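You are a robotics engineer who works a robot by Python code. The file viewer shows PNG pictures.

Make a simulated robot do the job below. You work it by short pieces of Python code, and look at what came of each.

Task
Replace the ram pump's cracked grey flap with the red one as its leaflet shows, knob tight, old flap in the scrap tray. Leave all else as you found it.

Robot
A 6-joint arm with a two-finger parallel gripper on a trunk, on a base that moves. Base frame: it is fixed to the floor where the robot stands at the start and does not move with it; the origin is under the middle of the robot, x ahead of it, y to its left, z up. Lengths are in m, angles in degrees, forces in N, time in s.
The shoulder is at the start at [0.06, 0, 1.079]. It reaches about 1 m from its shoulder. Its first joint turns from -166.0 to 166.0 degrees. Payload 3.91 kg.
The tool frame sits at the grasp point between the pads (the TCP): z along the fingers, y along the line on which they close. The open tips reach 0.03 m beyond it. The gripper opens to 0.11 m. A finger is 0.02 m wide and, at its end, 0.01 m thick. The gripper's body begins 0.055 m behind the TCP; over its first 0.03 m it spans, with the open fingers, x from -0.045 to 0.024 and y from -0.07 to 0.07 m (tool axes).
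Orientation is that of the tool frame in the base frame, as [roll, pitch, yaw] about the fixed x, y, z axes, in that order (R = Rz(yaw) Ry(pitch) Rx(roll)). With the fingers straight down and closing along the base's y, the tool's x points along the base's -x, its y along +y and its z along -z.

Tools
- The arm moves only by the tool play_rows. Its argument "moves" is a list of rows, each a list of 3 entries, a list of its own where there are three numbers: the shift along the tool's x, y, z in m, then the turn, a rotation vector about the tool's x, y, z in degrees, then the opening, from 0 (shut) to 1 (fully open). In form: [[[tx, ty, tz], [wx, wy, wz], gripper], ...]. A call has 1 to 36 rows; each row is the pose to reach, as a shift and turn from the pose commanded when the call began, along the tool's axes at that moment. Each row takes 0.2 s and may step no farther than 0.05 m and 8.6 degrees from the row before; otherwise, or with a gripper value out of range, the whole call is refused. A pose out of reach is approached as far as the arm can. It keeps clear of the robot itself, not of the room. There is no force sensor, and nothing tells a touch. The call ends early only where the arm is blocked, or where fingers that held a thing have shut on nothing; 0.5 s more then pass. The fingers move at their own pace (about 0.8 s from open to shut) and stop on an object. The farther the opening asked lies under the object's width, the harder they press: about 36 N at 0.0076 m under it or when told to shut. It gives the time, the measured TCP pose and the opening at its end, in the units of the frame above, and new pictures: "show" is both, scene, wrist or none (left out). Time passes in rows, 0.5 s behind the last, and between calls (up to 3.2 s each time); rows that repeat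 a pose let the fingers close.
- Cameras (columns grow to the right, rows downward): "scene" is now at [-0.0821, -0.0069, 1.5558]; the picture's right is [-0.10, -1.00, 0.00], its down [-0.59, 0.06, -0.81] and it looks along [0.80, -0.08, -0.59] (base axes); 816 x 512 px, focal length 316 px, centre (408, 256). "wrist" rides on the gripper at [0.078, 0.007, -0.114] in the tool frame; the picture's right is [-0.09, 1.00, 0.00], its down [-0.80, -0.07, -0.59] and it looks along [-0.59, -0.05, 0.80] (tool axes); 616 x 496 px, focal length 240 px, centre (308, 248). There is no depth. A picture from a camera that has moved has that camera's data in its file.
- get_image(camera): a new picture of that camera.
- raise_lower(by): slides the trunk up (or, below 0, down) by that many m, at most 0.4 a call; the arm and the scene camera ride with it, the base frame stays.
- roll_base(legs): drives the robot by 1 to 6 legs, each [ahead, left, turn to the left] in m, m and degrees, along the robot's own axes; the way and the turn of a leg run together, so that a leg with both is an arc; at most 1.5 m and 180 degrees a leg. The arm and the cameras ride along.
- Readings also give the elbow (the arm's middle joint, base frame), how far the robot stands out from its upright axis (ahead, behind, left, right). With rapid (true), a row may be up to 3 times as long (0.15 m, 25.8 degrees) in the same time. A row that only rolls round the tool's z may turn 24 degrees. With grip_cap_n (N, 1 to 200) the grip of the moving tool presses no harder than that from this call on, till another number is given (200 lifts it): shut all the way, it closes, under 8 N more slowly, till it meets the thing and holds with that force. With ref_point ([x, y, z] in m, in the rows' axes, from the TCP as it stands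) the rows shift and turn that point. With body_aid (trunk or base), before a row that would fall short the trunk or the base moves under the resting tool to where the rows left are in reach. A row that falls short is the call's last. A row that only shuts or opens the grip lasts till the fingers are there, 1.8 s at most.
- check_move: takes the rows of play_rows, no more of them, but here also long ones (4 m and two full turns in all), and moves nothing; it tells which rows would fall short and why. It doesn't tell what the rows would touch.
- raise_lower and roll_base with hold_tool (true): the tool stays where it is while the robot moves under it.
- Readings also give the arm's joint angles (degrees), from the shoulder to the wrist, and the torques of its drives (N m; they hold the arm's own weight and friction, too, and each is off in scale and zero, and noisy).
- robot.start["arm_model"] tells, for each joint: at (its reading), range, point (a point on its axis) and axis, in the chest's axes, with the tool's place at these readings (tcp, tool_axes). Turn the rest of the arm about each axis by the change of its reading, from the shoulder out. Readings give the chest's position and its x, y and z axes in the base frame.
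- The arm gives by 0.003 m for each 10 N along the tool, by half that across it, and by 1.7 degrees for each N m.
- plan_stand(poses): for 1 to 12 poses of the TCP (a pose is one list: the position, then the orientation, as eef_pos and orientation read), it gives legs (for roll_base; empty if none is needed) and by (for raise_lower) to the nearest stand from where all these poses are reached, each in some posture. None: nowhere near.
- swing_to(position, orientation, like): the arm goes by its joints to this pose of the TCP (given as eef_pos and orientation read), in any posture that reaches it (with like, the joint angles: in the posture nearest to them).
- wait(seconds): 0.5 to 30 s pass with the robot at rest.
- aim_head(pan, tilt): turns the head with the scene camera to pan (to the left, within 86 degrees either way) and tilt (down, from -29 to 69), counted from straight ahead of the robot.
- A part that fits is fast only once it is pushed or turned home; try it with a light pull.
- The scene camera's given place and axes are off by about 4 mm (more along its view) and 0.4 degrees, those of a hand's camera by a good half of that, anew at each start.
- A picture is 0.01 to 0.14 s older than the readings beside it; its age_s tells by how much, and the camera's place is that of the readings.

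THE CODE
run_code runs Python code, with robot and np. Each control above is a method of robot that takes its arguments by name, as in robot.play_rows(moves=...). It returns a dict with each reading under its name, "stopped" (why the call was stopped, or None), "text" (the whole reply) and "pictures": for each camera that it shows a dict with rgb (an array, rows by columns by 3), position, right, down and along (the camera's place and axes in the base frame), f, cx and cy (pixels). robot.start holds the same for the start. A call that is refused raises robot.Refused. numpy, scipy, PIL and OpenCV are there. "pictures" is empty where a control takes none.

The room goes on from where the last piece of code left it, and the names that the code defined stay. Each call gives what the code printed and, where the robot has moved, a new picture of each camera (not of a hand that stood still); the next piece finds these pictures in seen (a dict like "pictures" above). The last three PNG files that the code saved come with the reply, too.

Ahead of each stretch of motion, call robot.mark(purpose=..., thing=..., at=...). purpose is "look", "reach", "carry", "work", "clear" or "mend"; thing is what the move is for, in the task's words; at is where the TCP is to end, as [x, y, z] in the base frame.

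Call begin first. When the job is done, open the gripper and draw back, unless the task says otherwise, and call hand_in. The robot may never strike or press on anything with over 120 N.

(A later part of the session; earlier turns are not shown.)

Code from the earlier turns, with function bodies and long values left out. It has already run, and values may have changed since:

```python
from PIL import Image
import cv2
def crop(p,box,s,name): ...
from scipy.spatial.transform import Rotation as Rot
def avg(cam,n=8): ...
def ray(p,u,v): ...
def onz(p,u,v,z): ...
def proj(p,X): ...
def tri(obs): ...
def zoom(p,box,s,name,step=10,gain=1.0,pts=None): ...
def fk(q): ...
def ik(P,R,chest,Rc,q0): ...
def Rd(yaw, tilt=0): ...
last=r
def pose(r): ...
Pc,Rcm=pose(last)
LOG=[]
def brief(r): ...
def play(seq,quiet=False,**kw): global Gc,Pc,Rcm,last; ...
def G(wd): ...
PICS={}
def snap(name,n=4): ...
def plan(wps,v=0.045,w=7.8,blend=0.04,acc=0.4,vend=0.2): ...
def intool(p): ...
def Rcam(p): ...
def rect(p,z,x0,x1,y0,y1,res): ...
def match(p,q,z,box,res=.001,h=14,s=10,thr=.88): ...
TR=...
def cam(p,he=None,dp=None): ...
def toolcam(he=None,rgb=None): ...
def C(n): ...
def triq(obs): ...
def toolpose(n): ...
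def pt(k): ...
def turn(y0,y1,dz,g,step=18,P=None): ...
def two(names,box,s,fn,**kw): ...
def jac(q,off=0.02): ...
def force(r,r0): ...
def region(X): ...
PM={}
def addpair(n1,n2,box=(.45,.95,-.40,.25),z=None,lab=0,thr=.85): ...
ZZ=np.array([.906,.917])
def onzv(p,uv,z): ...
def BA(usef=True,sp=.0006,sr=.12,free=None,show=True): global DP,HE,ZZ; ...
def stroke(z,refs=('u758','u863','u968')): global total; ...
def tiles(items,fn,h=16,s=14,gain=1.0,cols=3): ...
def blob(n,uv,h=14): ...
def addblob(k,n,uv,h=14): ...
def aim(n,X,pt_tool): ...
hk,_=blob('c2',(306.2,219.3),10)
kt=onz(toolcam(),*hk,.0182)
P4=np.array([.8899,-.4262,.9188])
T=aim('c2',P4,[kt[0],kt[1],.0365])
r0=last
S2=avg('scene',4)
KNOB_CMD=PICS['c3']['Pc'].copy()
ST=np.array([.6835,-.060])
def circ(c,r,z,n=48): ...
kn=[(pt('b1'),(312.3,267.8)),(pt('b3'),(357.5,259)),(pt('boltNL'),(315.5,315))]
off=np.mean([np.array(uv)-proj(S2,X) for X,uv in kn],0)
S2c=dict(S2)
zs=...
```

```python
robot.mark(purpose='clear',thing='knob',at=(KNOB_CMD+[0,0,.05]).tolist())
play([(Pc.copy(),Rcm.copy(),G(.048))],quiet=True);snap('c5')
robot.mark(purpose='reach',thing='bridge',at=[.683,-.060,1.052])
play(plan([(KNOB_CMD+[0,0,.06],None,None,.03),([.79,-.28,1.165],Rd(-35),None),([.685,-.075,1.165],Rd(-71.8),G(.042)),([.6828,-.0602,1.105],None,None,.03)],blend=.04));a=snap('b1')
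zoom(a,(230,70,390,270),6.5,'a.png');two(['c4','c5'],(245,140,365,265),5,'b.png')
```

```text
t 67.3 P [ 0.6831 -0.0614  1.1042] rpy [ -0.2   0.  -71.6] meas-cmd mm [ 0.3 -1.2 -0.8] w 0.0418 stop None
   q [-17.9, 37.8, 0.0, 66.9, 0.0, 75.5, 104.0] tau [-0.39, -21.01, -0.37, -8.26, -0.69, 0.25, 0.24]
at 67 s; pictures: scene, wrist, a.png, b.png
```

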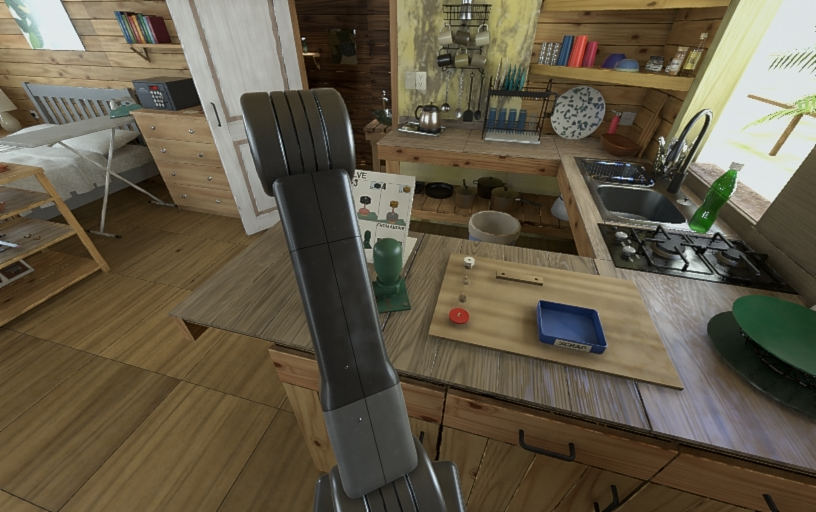

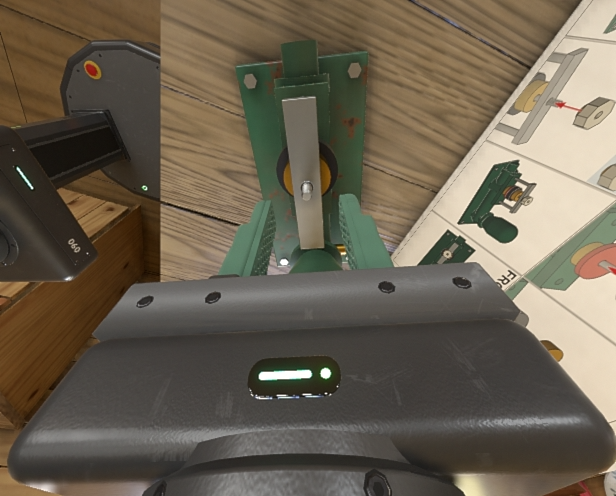

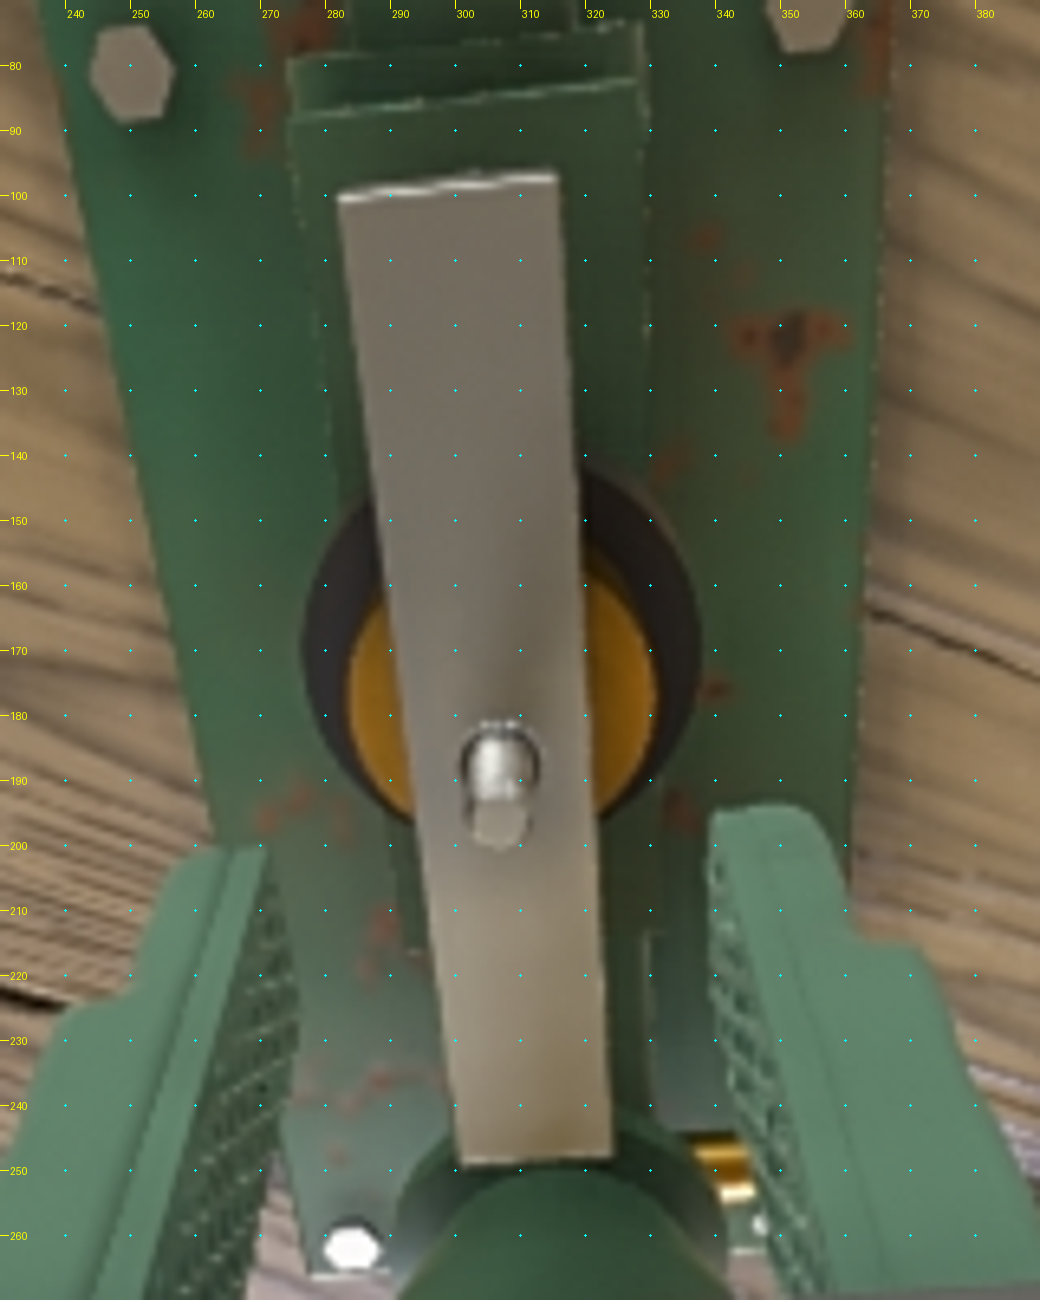

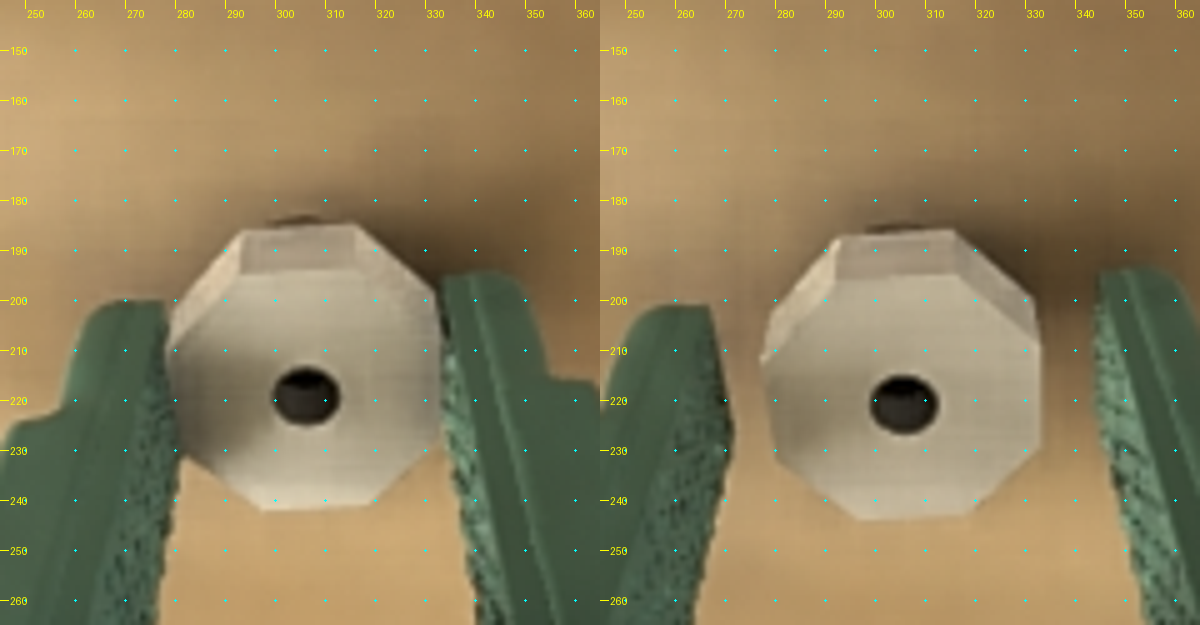

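```python
def locate(n,refs,blobs=('bolt','boltNL','boltNR','boltFR'),box=(.45,.95,-.40,.25)):
    print([addpair(r,n,box=box) for r in refs])
    for k in blobs:
        uv=proj(C(n),pt(k))
        if 10<uv[0]<606 and 12<uv[1]<245:
            c,A=blob(n,uv,18 if k[0]=='h' else 14)
            if np.linalg.norm(np.array(c)-uv)<3 and 40<A<450: TR[k][n]=c;print(k,np.round(np.array(c)-uv,1),round(A))
    BA(free=[n])
TR['b1']['b1']=(282,100.7);TR['b2']['b1']=(315.8,97.3);TR['b3']['b1']=(324.2,247.8);TR['b4']={'k1':(324,230),'b1':(300.8,249.2)}
locate('b1',['k1','k5','k8'],('bolt','boltNL'))
P,R=toolpose('b1')
print('hole',onz(C('b1'),306.8,187.8,1.036),'stemtop',onz(C('b1'),306.7,196.5,1.049))
cs=np.array([onz(C('b1'),*TR[k]['b1'],1.036) for k in ['b1','b2','b3','b4']]);print(cs.mean(0));d=cs[2:].mean(0)-cs[:2].mean(0);print(np.degrees(np.arctan2(d[1],d[0])),Rot.from_matrix(R@np.diag([-1.,1,-1])).as_euler('xyz',degrees=True))
T=aim('b1',[*cs.mean(0)[:2],1.036],[0,0,.016]);print(T)
```

```text
[64, 35, 18]
bolt [0.4 1.1] 159
boltNL [0.1 0.6] 148
cost 62.4 278
   b1 [-0.4  1.1 -0.8] [-0.07  0.03  0.12] tool [ 0.6834 -0.0606  1.1046] -cmd [ 0.6 -0.4 -0.4] [-0.11  0.17  0.31]
b1 [ 0.6542 -0.0066  1.0365] 0.2
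b2 [0.6749 0.0003 1.0356] 0.1
b3 [ 0.7128 -0.1133  1.0361] 0.3
bolt [0.7136 0.0241 0.9065] 0.2
boltNL [ 0.6095 -0.0108  0.9088] 0.2
b4 [ 0.6918 -0.1197  1.0367] 0.0
hole [ 0.6834 -0.0601  1.036 ] stemtop [ 0.6837 -0.0615  1.049 ]
[ 0.6835 -0.06    1.036 ]
-71.60546113779398 [ -0.1981  -0.0514 -71.4855]
[ 0.6829 -0.0596  1.0524]
at 67 s; pictures: none, as the robot has not moved
```

```python
BR_CMD=T.copy();BR_R=Rd(-71.9)
play(plan([(T,BR_R,G(.034))],v=.022));snap('b2');free_b=last
play([(T,BR_R,0.)]);snap('b3');print(force(last,free_b))
robot.mark(purpose='carry',thing='bridge',at=[.852,-.583,1.01])
play(plan([(T+[0,0,.014],None,0.)],v=.008));snap('b4');print(force(last,free_b))
two(['b2','b3','b4'],(260,90,350,280),5,'a.png')
```

```text
t 68.5 P [ 0.6836 -0.0609  1.052 ] rpy [ -0.4  -0.1 -71.9] meas-cmd mm [ 0.7 -1.3 -0.4] w 0.0351 stop None
   q [-18.0, 40.9, 0.0, 70.7, 0.0, 68.8, 104.5] tau [-1.31, -20.97, -0.33, -7.94, -0.68, 0.13, 0.29]
t 69.3 P [ 0.6828 -0.0603  1.0532] rpy [ -0.3   0.4 -71.9] meas-cmd mm [-0.1 -0.7  0.8] w 0.0217 stop None
   q [-17.7, 40.8, 0.0, 70.7, 0.5, 68.7, 104.0] tau [-1.21, -21.14, -0.51, -7.74, -0.6, 0.22, 0.24]
(array([ 0.5,  0. , -0.1]), np.float64(-0.05))
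t 70.6 P [ 0.6822 -0.0608  1.0653] rpy [ -0.3   0.4 -71.9] meas-cmd mm [-0.7 -1.2 -1.1] w 0.0217 stop None
   q [-17.8, 39.9, 0.0, 69.9, 0.5, 70.4, 104.2] tau [-1.25, -22.1, -0.63, -8.8, -0.74, 0.28, 0.31]
(array([ 0.6,  0. , -2.6]), np.float64(0.02))
at 71 s; pictures: scene, wrist, a.png
```

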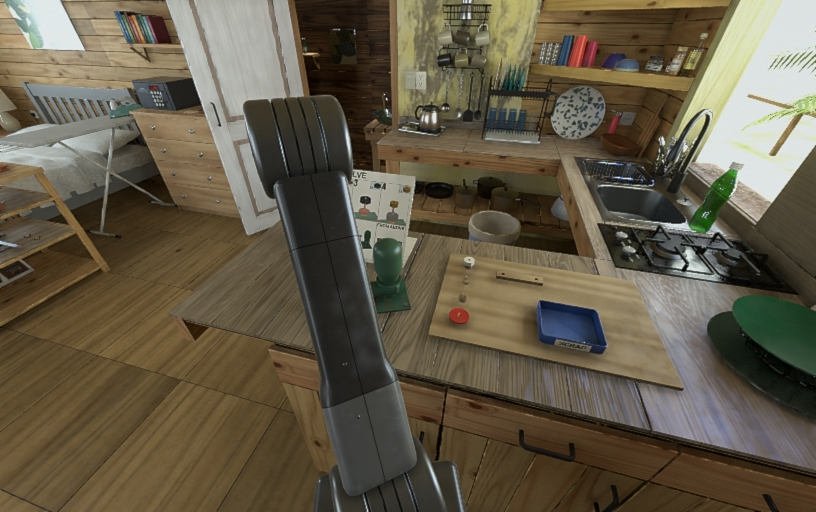

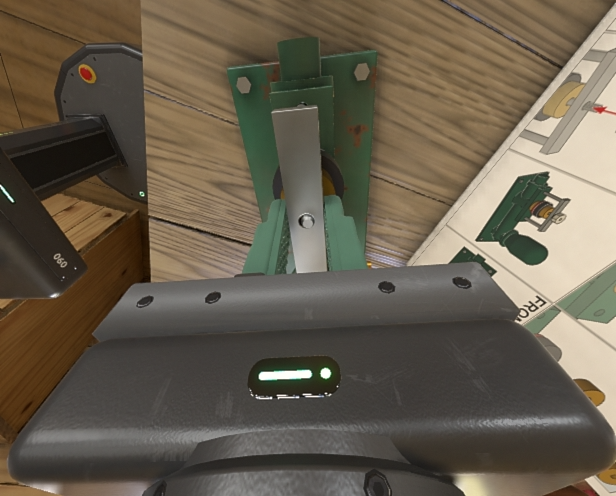

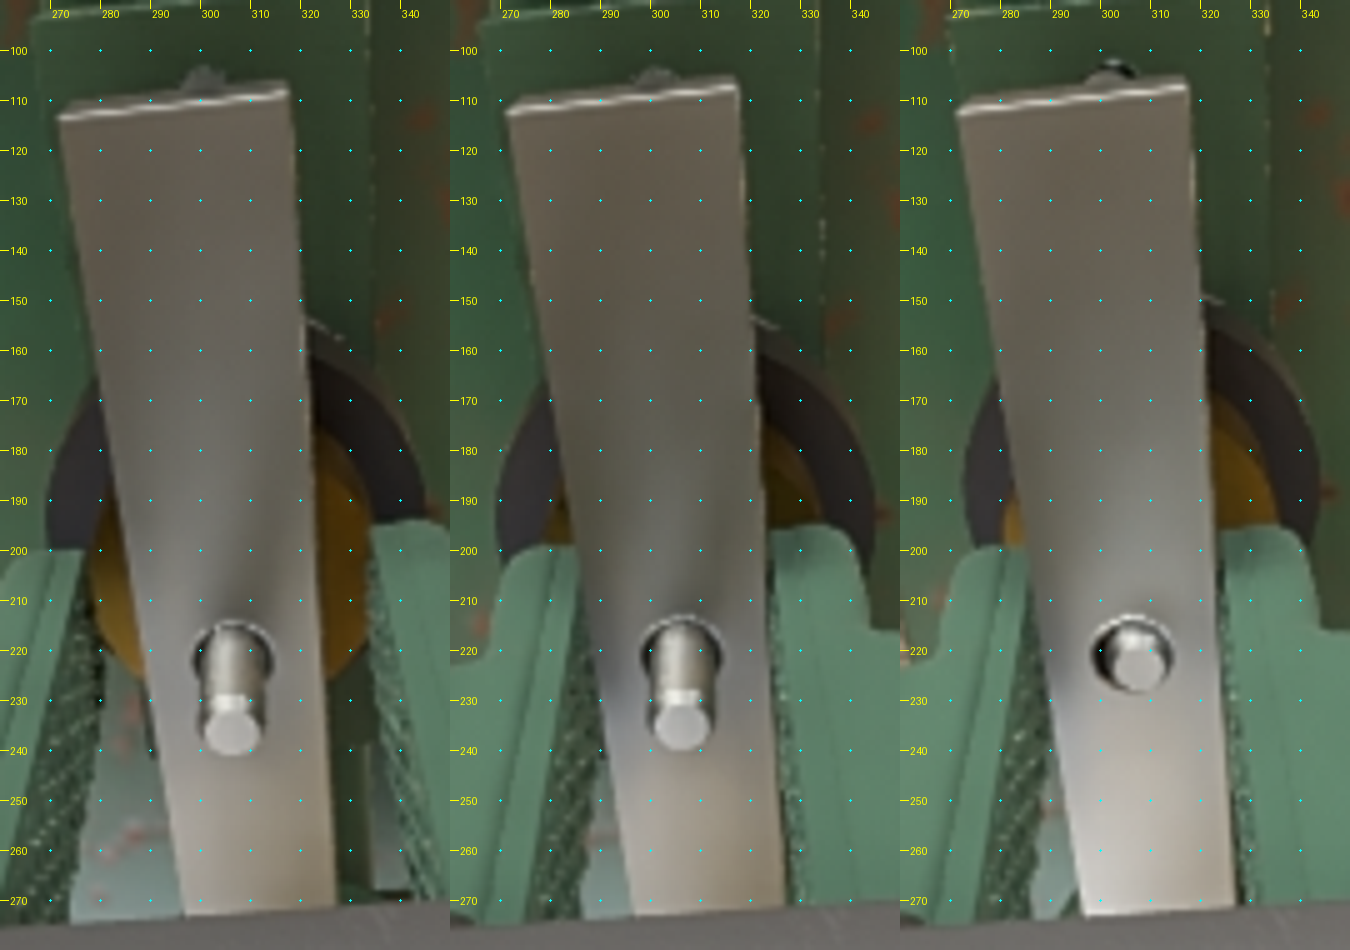

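```python
for n in ['b2','b3','b4']: locate(n,['b1','k8'],('bolt','boltNL'))
print(tri([(C('b1'),306.7,196.5),(C('b2'),306.3,236.3),(C('b3'),306.3,235.4),(C('b4'),307.7,223.3)]))
play(plan([(BR_CMD+[0,0,.035],None,0.,.012),(BR_CMD+[0,0,.165],None,0.),([.76,-.32,1.222],Rd(-85),0.),([.815,-.578,1.12],Rd(-96.7),0.),([.817,-.579,1.065],None,0.,.02)],blend=.04));a=snap('b5');free_blk=last
Image.fromarray(a['rgb']).crop((100,0,560,300)).resize((1380,900),Image.BICUBIC).save('a.png')
S3=avg('scene',4);zoom(S3,(455,205,565,300),10,'b.png',gain=1.3);zoom(S3,(295,240,385,320),10,'c.png',gain=1.3)
```

```text
[60, 20]
bolt [1.5 0.3] 229
boltNL [1.9 0. ] 208
cost 44.5 186
   b2 [-1.6  0.1  0.8] [-0.07 -0.07  0.02] tool [ 0.6834 -0.0596  1.0525] -cmd [0.5 0.  0.1] [-0.34  0.35  0.08]
bolt [0.7136 0.0241 0.9067] 0.2
boltNL [ 0.6094 -0.0108  0.9083] 0.2
[63, 23]
bolt [0.2 1.4] 224
boltNL [0.4 1.2] 207
cost 47.7 202
   b3 [-0.4  1.1  0.2] [-0.02  0.01  0.03] tool [ 0.6834 -0.0602  1.0531] -cmd [ 0.6 -0.6  0.7] [0.21 0.46 0.06]
bolt [0.7136 0.0241 0.9067] 0.2
boltNL [ 0.6094 -0.0108  0.9085] 0.1
[59, 20]
bolt [-0.8  0.1] 204
boltNL [-0.6 -0.2] 187
cost 44.5 192
   b4 [-0.   0.3  0.7] [-0.01 -0.12  0.03] tool [ 0.6826 -0.0602  1.0665] -cmd [-0.2 -0.6  0.1] [0.21 0.5  0.04]
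bolt [0.7136 0.0241 0.9067] 0.2
boltNL [ 0.6094 -0.0107  0.9085] 0.2
(array([ 0.6837, -0.0609,  1.0504]), [array([ 0.2, -0. ]), array([-0.2,  0.1]), array([-0.1, -0.3]), array([0.1, 0.2])])
t 75.9 P [ 0.8173 -0.5814  1.0628] rpy [ -0.2   0.3 -96.6] meas-cmd mm [ 0.3 -2.4 -2.2] w 0.0217 stop None
   q [32.5, 58.1, 0.0, 36.5, 0.2, 85.5, 78.6] tau [-1.01, -29.99, -0.4, -9.72, -0.88, 0.22, 0.29]
at 76 s; pictures: scene, wrist, a.png, b.png, c.png
```

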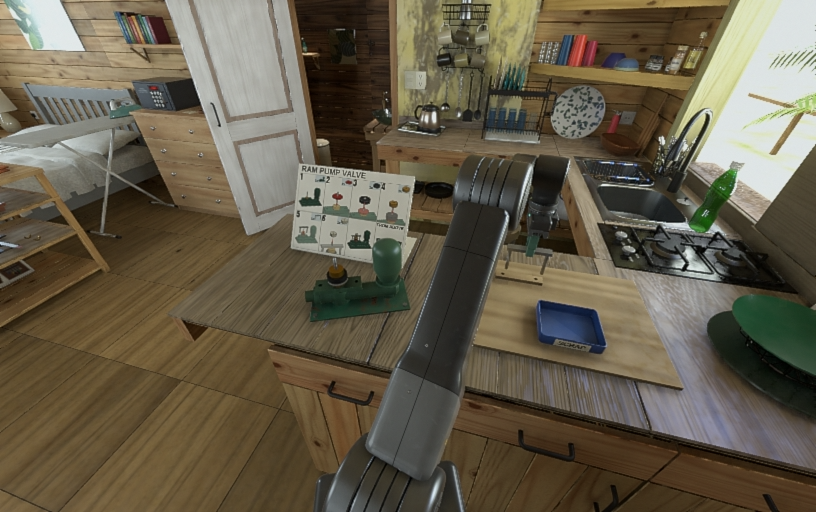

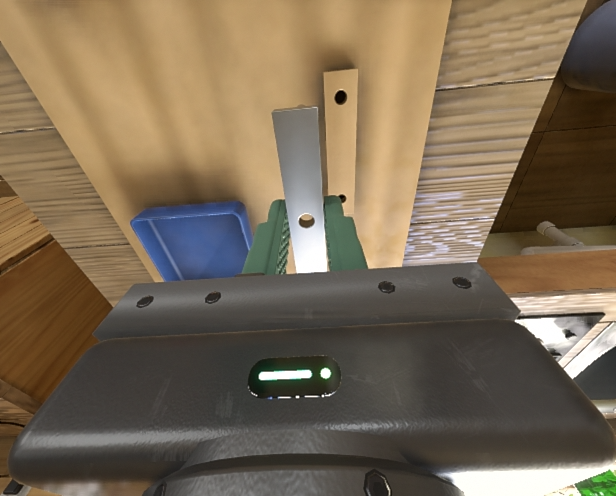

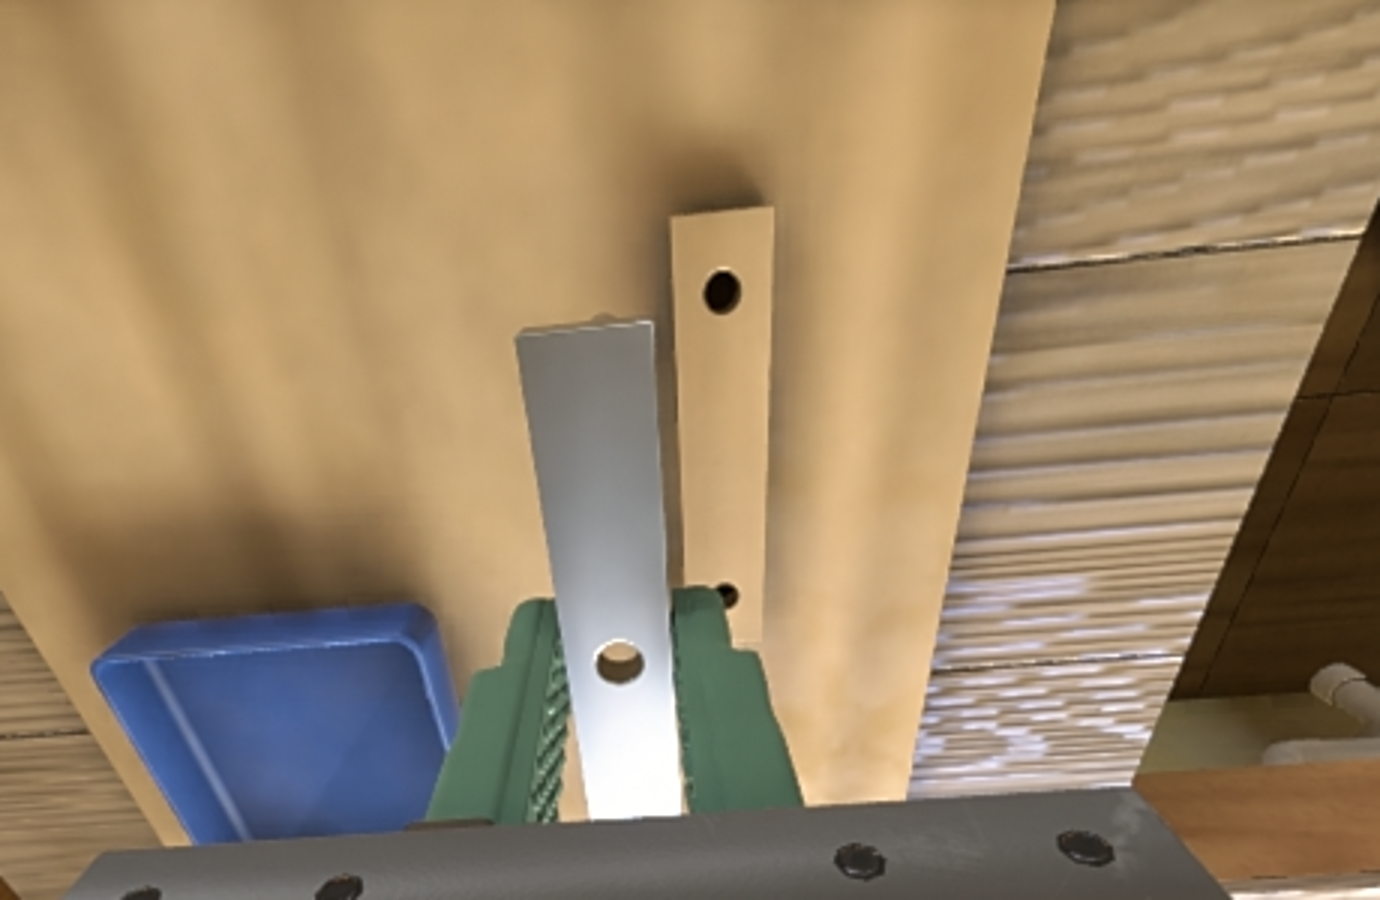

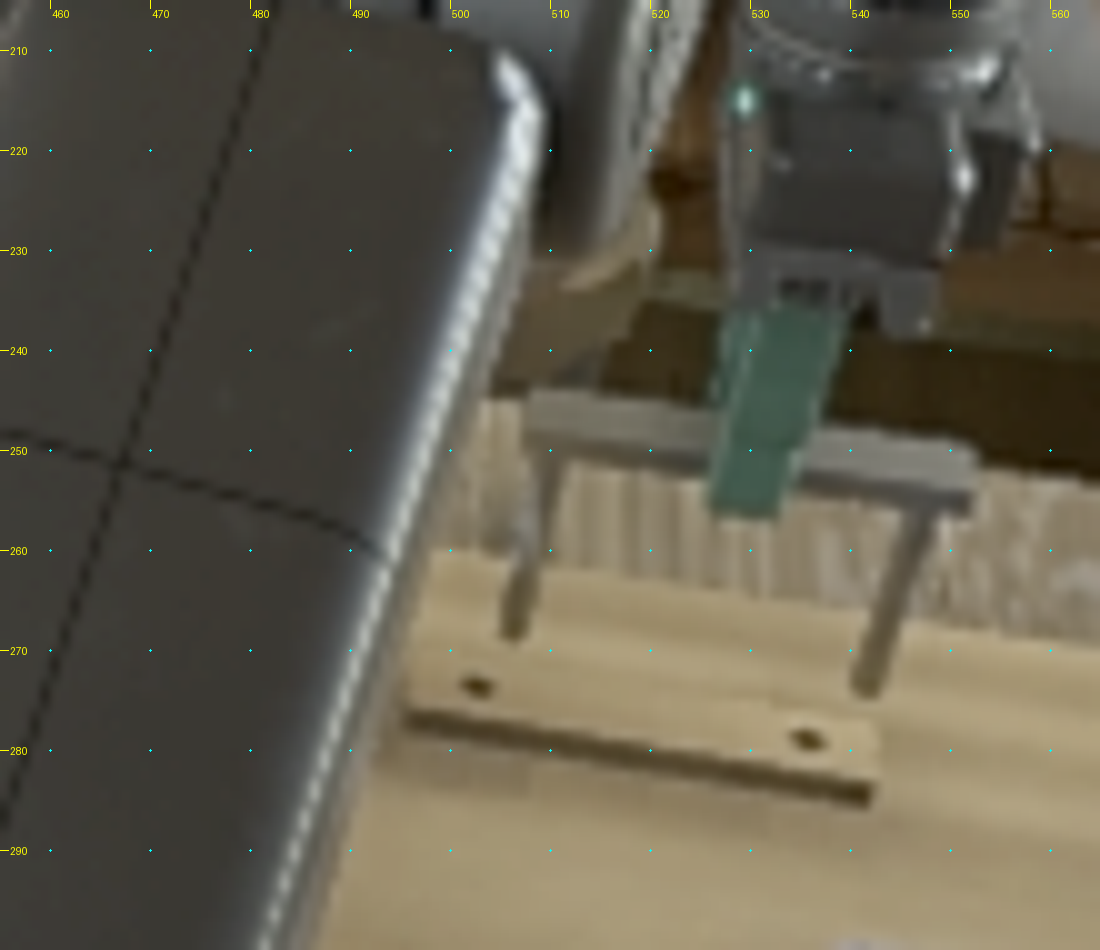

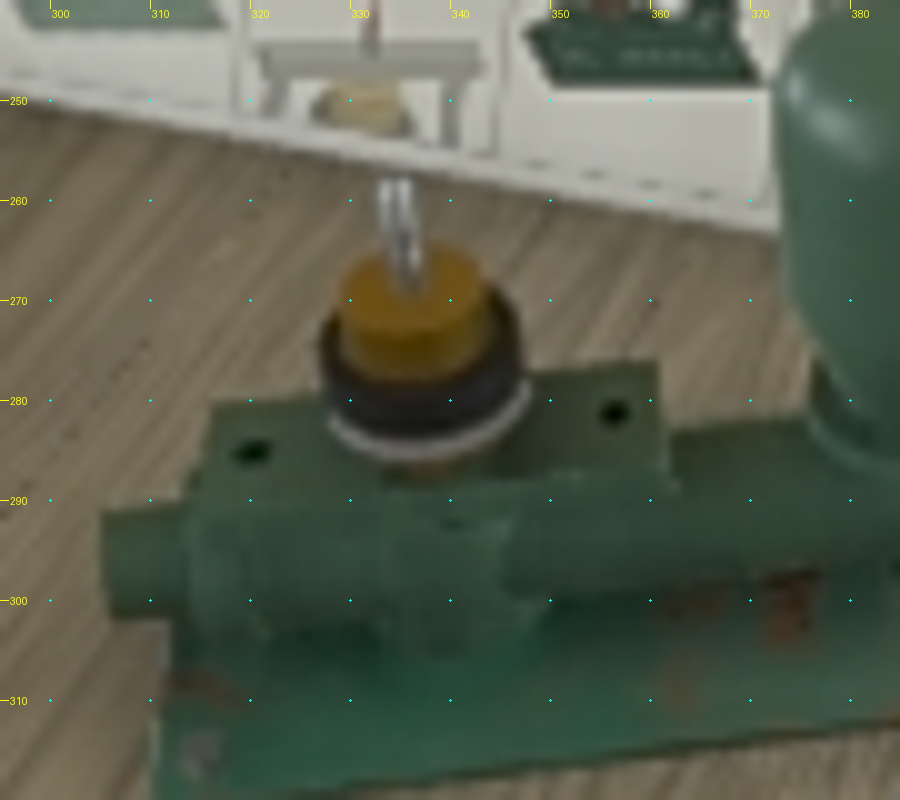

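```python
addblob('hL','b5',(340.8,97),12)
tiles([('b5',(341,199)),('b5',(341,97)),('b5',(301,108))],'a.png',h=14,s=14)
TR['hR']['b5']=(341.7,198.6)
BA(free=['b5'])
UU=np.array([np.cos(np.radians(-71.6)),np.sin(np.radians(-71.6))])
P,R=toolpose('b3');LEG=[R.T@(np.r_[ST+s*.0495*UU,.963]-P) for s in (-1,1)];print(LEG)
P,R=toolpose('b5')
off=np.mean([np.array(uv)-proj(S3,X) for X,uv in [(pt('hL'),(502.7,273.6)),(pt('hR'),(535.7,278.9))]],0);print(off)
for e in [0,.005,.01]: print(e,[proj(S3,P+R@(l+[0,0,e]))+off for l in LEG])
L=[P+R@l for l in LEG];print(pt('hL')-L[0],pt('hR')-L[1])
print(onz(C('b5'),*TR['hL']['b5'],.9185)-L[0],onz(C('b5'),*TR['hR']['b5'],.9185)-L[1])
```

```text
hL b5 [340.76  97.59] [-0.   0.6] 135
cost 2.6 22
   b5 [-0.8  0.   0. ] [ 0.01  0.15 -0.09] tool [ 0.8168 -0.5821  1.0636] -cmd [-0.2 -3.1 -1.4] [0.37 0.32 0.1 ]
hL [ 0.8576 -0.5332  0.9186] 0.1
hR [ 0.8465 -0.6322  0.9183] 0.2
[array([0.0492, 0.0005, 0.0904]), array([-0.0498,  0.0009,  0.0898])]
[-1.5879  0.1318]
0 [array([506.8568, 266.647 ]), array([541.9744, 272.1286])]
0.005 [array([506.535 , 267.9696]), array([541.5337, 273.464 ])]
0.01 [array([506.2151, 269.284 ]), array([541.0957, 274.7909])]
[ 0.0351 -0.0005 -0.0549] [ 0.035  -0.001  -0.0553]
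[ 0.0351 -0.0005 -0.055 ] [ 0.0352 -0.0009 -0.0551]
at 76 s; pictures: a.png
```

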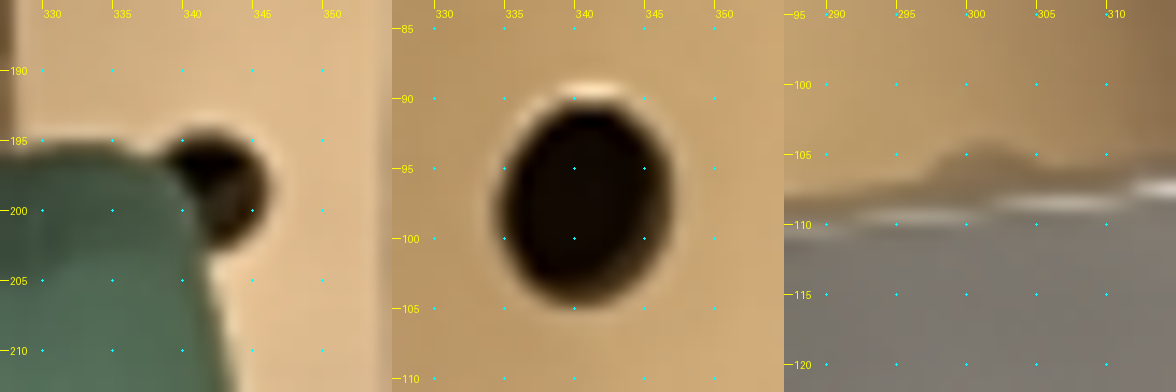

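```python
T=Pc+[.0351,-.0007,-.042]
play(plan([(T+[0,0,.018],None,0.),(T,None,0.,.012)],v=.025,blend=.012));snap('b6')
tiles([('b5',(323.7,72)),('b5',(357.7,69)),('c2',(188,137)),('c2',(196.5,173))],'b.png',h=8,s=20,cols=4)
zoom(PICS['b6'],(265,60,340,130),14,'a.png',step=5,pts=proj(C('b6'),circ(pt('hL'),.0053,.9185)))
```

```text
t 77.3 P [ 0.8511 -0.5801  1.0224] rpy [ -0.2   0.3 -96.6] meas-cmd mm [-1.  -0.4 -0.6] w 0.0217 stop None
   q [31.5, 65.1, 0.0, 29.2, 0.2, 85.9, 79.6] tau [-1.19, -31.8, -0.53, -9.66, -0.87, 0.31, 0.24]
at 77 s; pictures: scene, wrist, b.png, a.png
```

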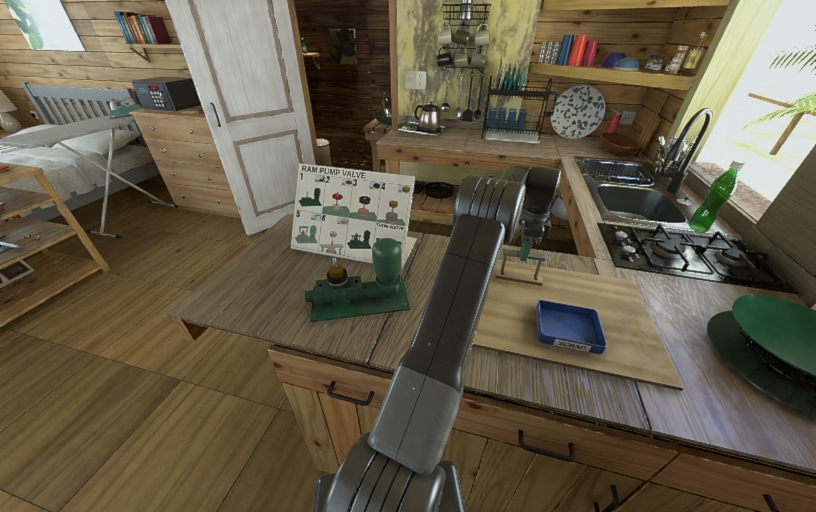

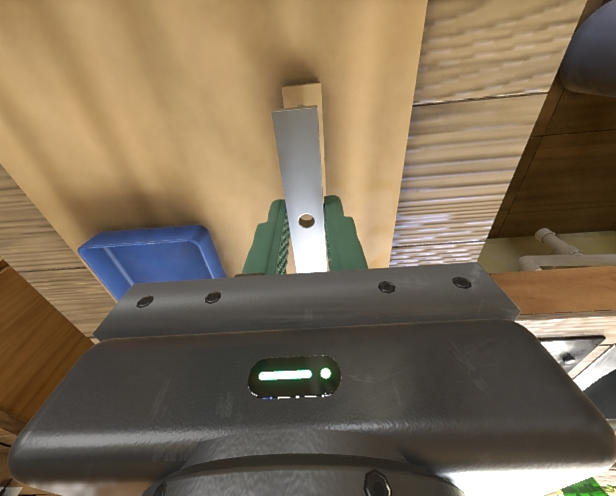

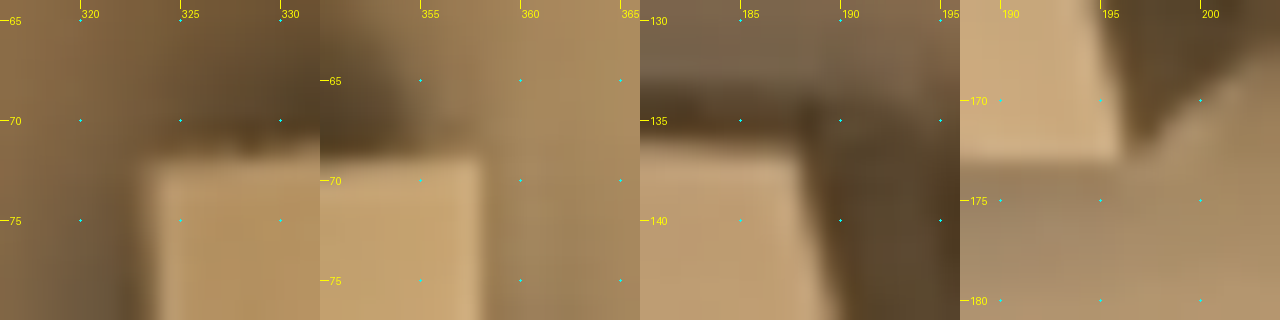

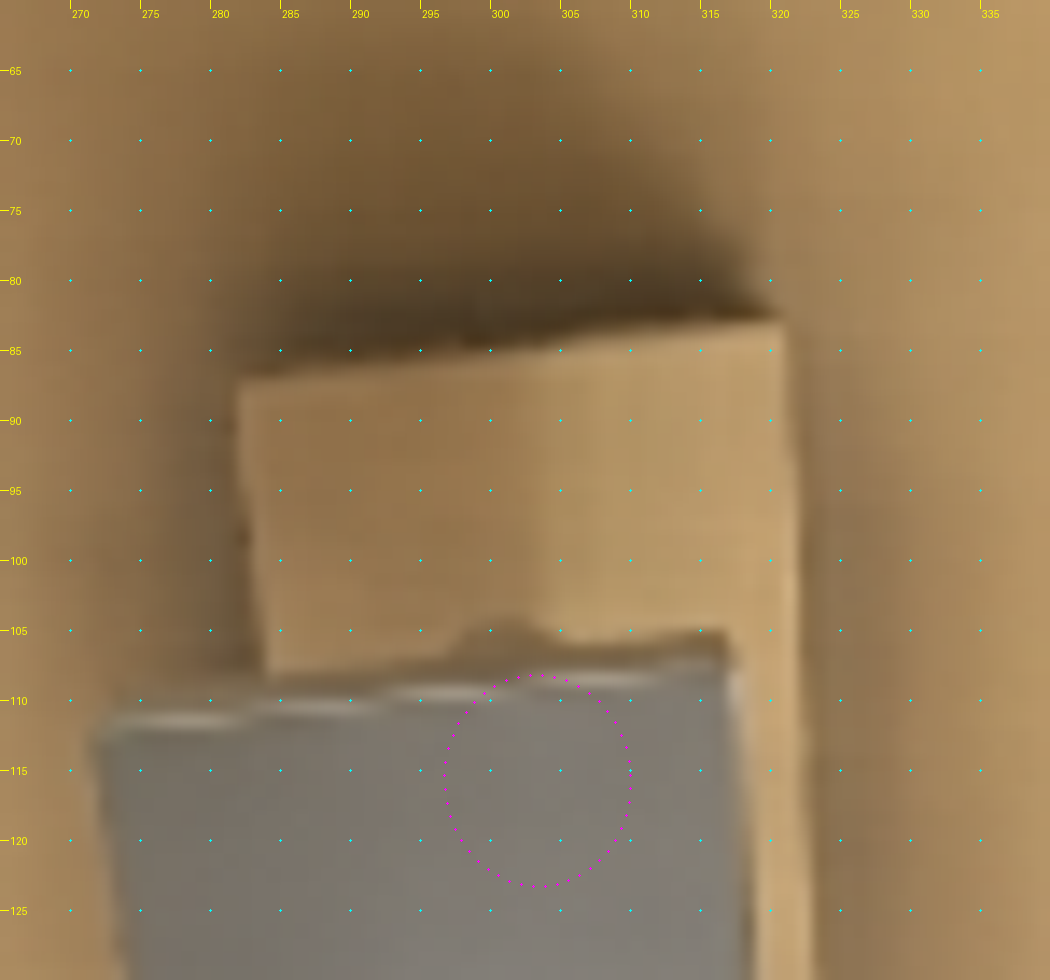

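```python
TR['bc1']={'b5':(323.5,72.1),'c2':(187.7,136.5),'b6':(281.9,87.1)};TR['bc2']={'b5':(358.1,68.7),'c2':(196.3,173),'b6':(321.1,82.9)}
BA(free=['b5','b6'])
P,R=toolpose('b6');L=[P+R@l for l in LEG];print(pt('hL')-L[0],pt('hR')-L[1])
for r_ in [.004,.0045,.005]:
    print(r_,[proj(toolcam(),circ(LEG[0],r_,z))[:,1].min() for z in (.03,.09,.097)])
print('pump hole b4',[proj(C('b4'),circ(ST-.0495*UU,r_,.963))[:,1].min() for r_ in (.005,.0053)])
S3=avg('scene',4);zoom(S3,(485,240,555,295),16,'b.png',gain=1.3,step=5)
```

```text
cost 3.8 40
   b5 [-0.9  0.  -0.1] [ 0.01  0.16 -0.06] tool [ 0.8168 -0.5821  1.0635] -cmd [-0.2 -3.1 -1.5] [0.36 0.33 0.13]
   b6 [-0.4 -0.3  0.1] [-0.04  0.06 -0.02] tool [ 0.8507 -0.5797  1.0226] -cmd [-1.4  0.  -0.4] [0.29 0.25 0.14]
hL [ 0.8576 -0.5332  0.9186] 0.1
hR [ 0.8465 -0.6321  0.9183] 0.1
bc1 [ 0.8452 -0.5117  0.9185] 0.1
bc2 [ 0.8745 -0.5152  0.9191] 0.1
[ 0.0012 -0.0028 -0.0138] [ 0.0011 -0.0033 -0.0143]
0.004 [np.float64(121.78253958843577), np.float64(107.88894756050476), np.float64(106.75153989597038)]
0.0045 [np.float64(120.72567769365162), np.float64(107.10044477119516), np.float64(105.98578464335776)]
0.005 [np.float64(119.66385740552766), np.float64(106.30926608370953), np.float64(105.21751194467569)]
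pump hole b4 [np.float64(104.64593852222231), np.float64(104.19688463127093)]
at 77 s; pictures: b.png
```

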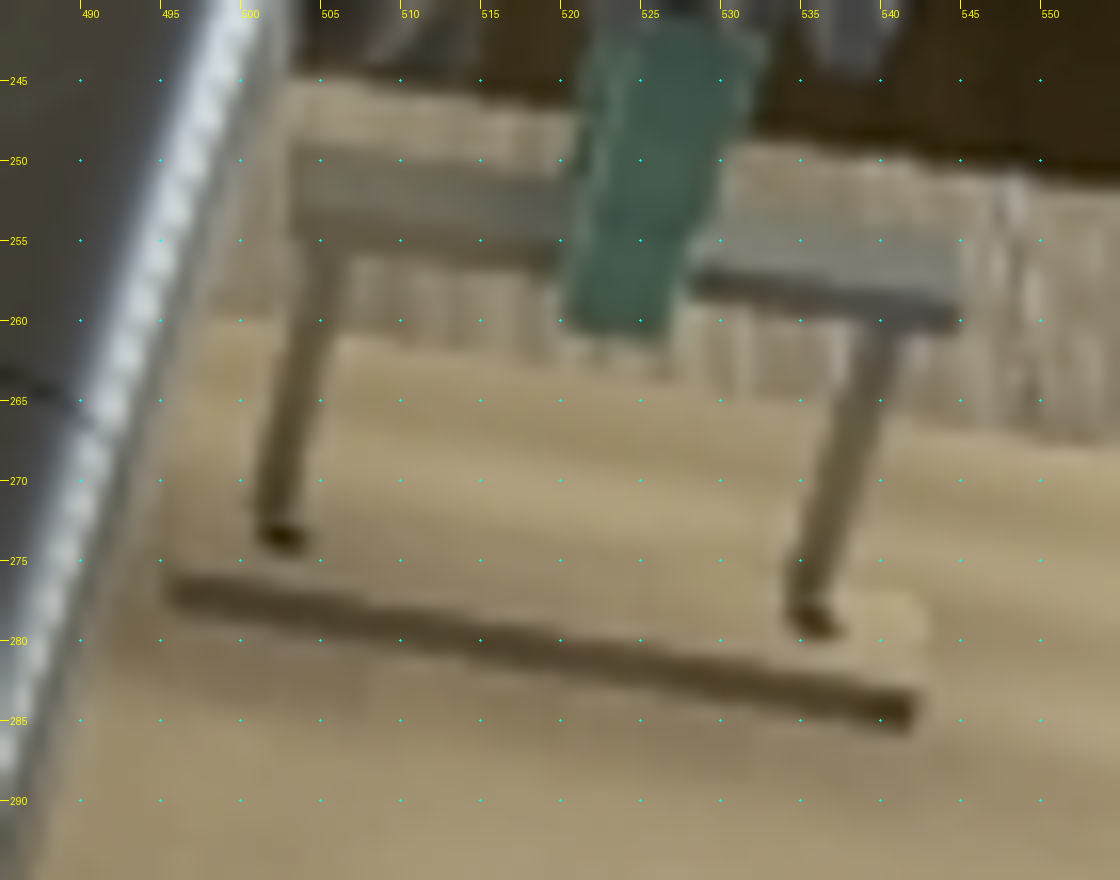

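```python
snap('b6b');print(PICS['b6b']['position']-PICS['b6']['position'])
def shift(n1,n2,box):
    g=[cv2.cvtColor(PICS[n]['rgb'],cv2.COLOR_RGB2GRAY)[box[1]:box[3],box[0]:box[2]].astype(np.float32) for n in (n1,n2)]
    return cv2.findTransformECC(g[0],g[1],np.eye(2,3,dtype=np.float32),cv2.MOTION_TRANSLATION)[1][:,2]
print(shift('b6','b6b',(270,65,335,100)))
for l in LOG[-9:]: print(l[0],l[2]['robot x, y, heading'],l[2]['chest position'],l[2]['chest axes'][0],l[2]['chest axes'][2])
```

```text
[0. 0. 0.]
[ 0.0088 -0.0024]
[ 0.8911 -0.4259  0.9573] [0.1163, -0.3217, 14.6] [0.1205, -0.3227, 1.0799] [0.9679, 0.2515, -0.0021] [0.0024, -0.0005, 1.0]
[ 0.8911 -0.4259  0.9543] [0.1163, -0.3217, 14.6] [0.1203, -0.3227, 1.08] [0.9678, 0.2516, -0.002] [0.0022, -0.0005, 1.0]
[ 0.8911 -0.4259  0.9543] [0.1162, -0.3217, 14.6] [0.1203, -0.3226, 1.0799] [0.9678, 0.2517, -0.002] [0.0022, -0.0004, 1.0]
[ 0.6828 -0.0602  1.105 ] [0.1162, -0.3217, 14.6] [0.1193, -0.3205, 1.0796] [0.9678, 0.2516, -0.0013] [0.0012, 0.0008, 1.0]
[ 0.6829 -0.0596  1.0524] [0.1163, -0.3217, 14.6] [0.1194, -0.3205, 1.0796] [0.9678, 0.2516, -0.0014] [0.0012, 0.0009, 1.0]
[ 0.6829 -0.0596  1.0524] [0.1163, -0.3217, 14.6] [0.1194, -0.3205, 1.0795] [0.9678, 0.2516, -0.0014] [0.0012, 0.0008, 1.0]
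[ 0.6829 -0.0596  1.0664] [0.1163, -0.3217, 14.6] [0.1196, -0.3204, 1.0795] [0.9678, 0.2516, -0.0016] [0.0014, 0.0009, 1.0]
[ 0.817 -0.579  1.065] [0.1162, -0.3217, 14.6] [0.1197, -0.3227, 1.0795] [0.9678, 0.2516, -0.0018] [0.0021, -0.001, 1.0]
[ 0.8521 -0.5797  1.023 ] [0.1162, -0.3217, 14.6] [0.1199, -0.3228, 1.0795] [0.9678, 0.2516, -0.002] [0.0023, -0.0011, 1.0]
at 77 s; pictures: none, as the robot has not moved
```

```python
def track(k,ref,n,z=None,h=.007,res=.0003):
    # template-track a horizontal feature from picture ref into n
    X=onz(C(ref),*TR[k][ref],pt(k)[2] if z is None else z);m=.004
    A=rect(C(ref),X[2],X[0]-h,X[0]+h+1e-7,X[1]-h,X[1]+h+1e-7,res)[0];B=rect(C(n),X[2],X[0]-h-m,X[0]+h+m,X[1]-h-m,X[1]+h+m,res)[0]
    def hp(I):
        g=np.log(cv2.cvtColor(I,cv2.COLOR_RGB2GRAY).astype(np.float32)+10);return cv2.GaussianBlur(g,(0,0),2.)-cv2.GaussianBlur(g,(0,0),6)
    r=cv2.matchTemplate(hp(B),hp(A),cv2.TM_CCOEFF_NORMED);j,i=np.unravel_index(r.argmax(),r.shape)
    if r.max()<.8 or min(i,j)==0 or i==r.shape[1]-1 or j==r.shape[0]-1: print(k,'lost',r.max());return
    di=(r[j,i-1]-r[j,i+1])/2/(r[j,i-1]+r[j,i+1]-2*r[j,i]);dj=(r[j-1,i]-r[j+1,i])/2/(r[j-1,i]+r[j+1,i]-2*r[j,i])
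    TR[k][n]=tuple(proj(C(n),X+[(i+di)*res-m,(j+dj)*res-m,0]))
def slow(d,n,g=0.,R=None): return [(Pc+np.array(d)*(1-np.cos(np.pi*(i+1)/n))/2,Rcm.copy() if R is None else R,g) for i in range(n)]
LEG=[np.array([.0502,.0005,.0904]),np.array([-.0496,.0009,.0898])]
play(slow([.0012,-.0033,-.002],3));snap('b7')
for k in ['bc1','bc2']: track(k,'b6','b7')
BA(free=['b7']);P,R=toolpose('b7');L=[P+R@l for l in LEG];print(pt('hL')-L[0],pt('hR')-L[1]);free_blk=last
two(['b6','b7'],(270,75,330,125),11,'a.png',step=5)
```

```text
t 78.1 P [ 0.8532 -0.5829  1.0191] rpy [ -0.2   0.3 -96.6] meas-cmd mm [-0.1  0.1 -1.9] w 0.0217 stop None
   q [31.7, 65.6, 0.0, 28.5, 0.2, 86.1, 79.4] tau [-1.17, -32.23, -0.77, -9.78, -0.85, 0.18, 0.22]
cost 1.7 22
   b7 [-0.1  0.6  0.1] [ 0.09  0.02 -0.  ] tool [ 0.852  -0.5829  1.02  ] -cmd [-1.3  0.1 -1. ] [0.38 0.31 0.21]
bc1 [ 0.8452 -0.5118  0.9184] 0.1
bc2 [ 0.8744 -0.5152  0.9192] 0.1
[-0.0001 -0.0007 -0.0113] [-0.0003 -0.0004 -0.0116]
at 78 s; pictures: scene, wrist, a.png
```

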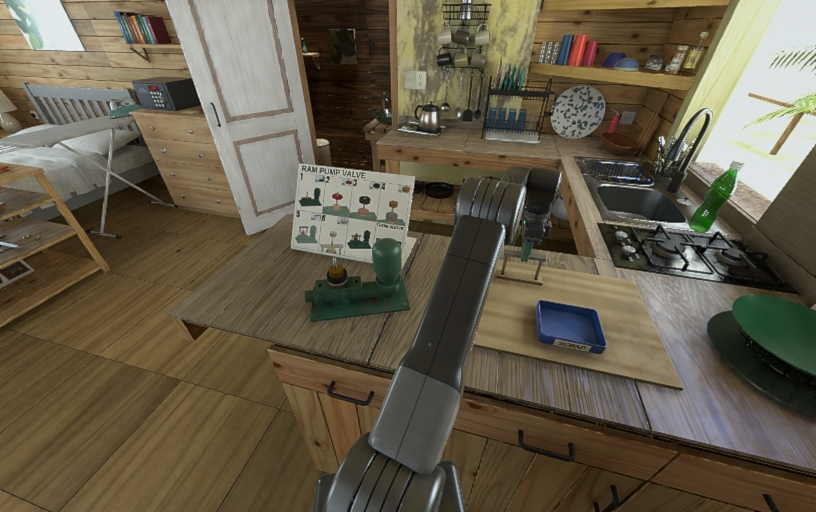

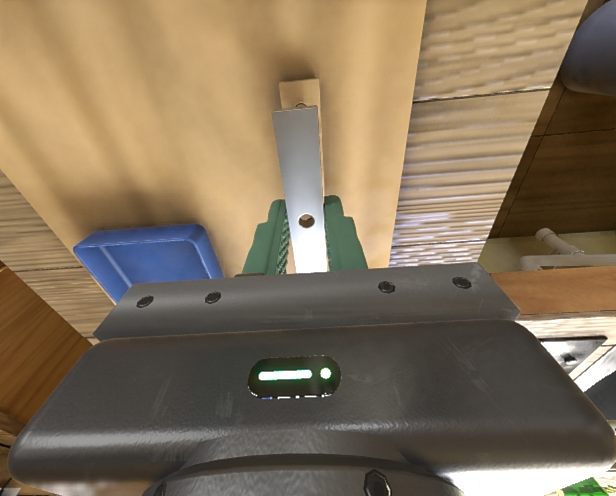

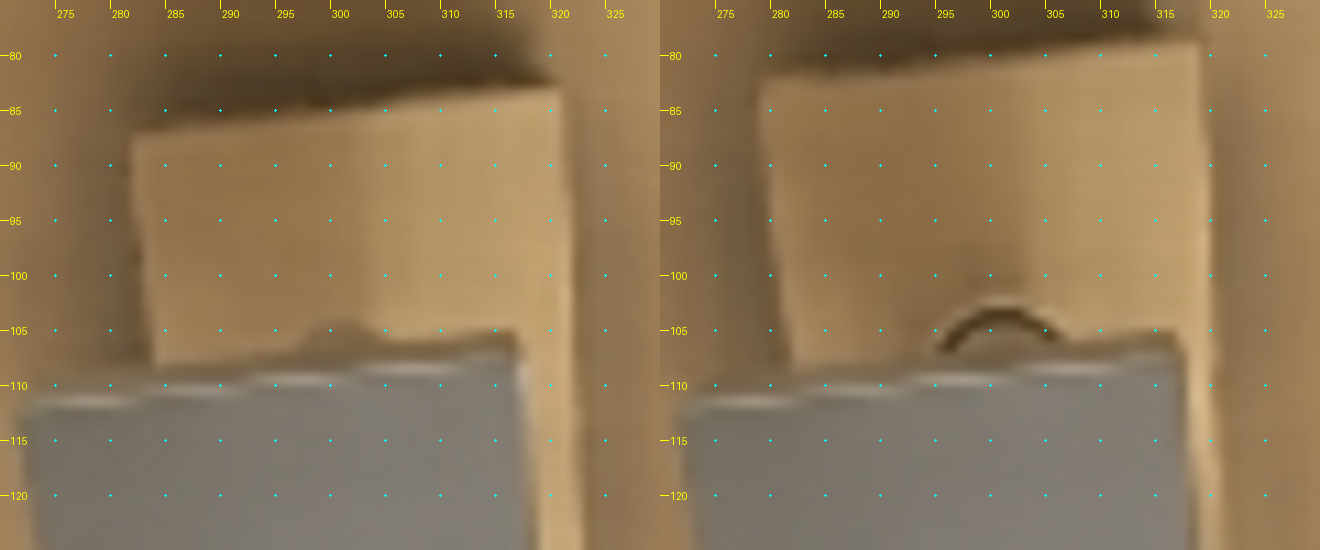

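```python
play(slow([-.0001,-.0003,-.0125],5));snap('b8');print(force(last,free_blk))
for k in ['bc1','bc2']: track(k,'b7','b8')
BA(free=['b8']);P,R=toolpose('b8');L=[P+R@l for l in LEG];print(pt('hL')-L[0],pt('hR')-L[1])
two(['b7','b8'],(260,70,340,240),7,'a.png',step=10)
```

```text
t 79.5 P [ 0.853  -0.5841  1.0082] rpy [ -0.2   0.3 -96.6] meas-cmd mm [-0.2 -0.8 -0.3] w 0.0217 stop None
   q [31.7, 66.2, 0.0, 29.2, 0.2, 84.7, 79.4] tau [-1.52, -31.83, -0.47, -10.18, -0.89, 0.18, 0.25]
(array([-0.2,  0. , -0.1]), np.float64(0.03))
cost 3.9 26
   b8 [-1.   0.5  0. ] [ 0.07  0.14 -0.03] tool [ 0.8522 -0.5832  1.0077] -cmd [-1.   0.1 -0.8] [0.33 0.37 0.1 ]
bc1 [ 0.8452 -0.5118  0.9184] 0.2
bc2 [ 0.8744 -0.5151  0.9192] 0.1
[-0.0003 -0.0004  0.0011] [-0.0003 -0.0001  0.0006]
at 79 s; pictures: scene, wrist, a.png
```

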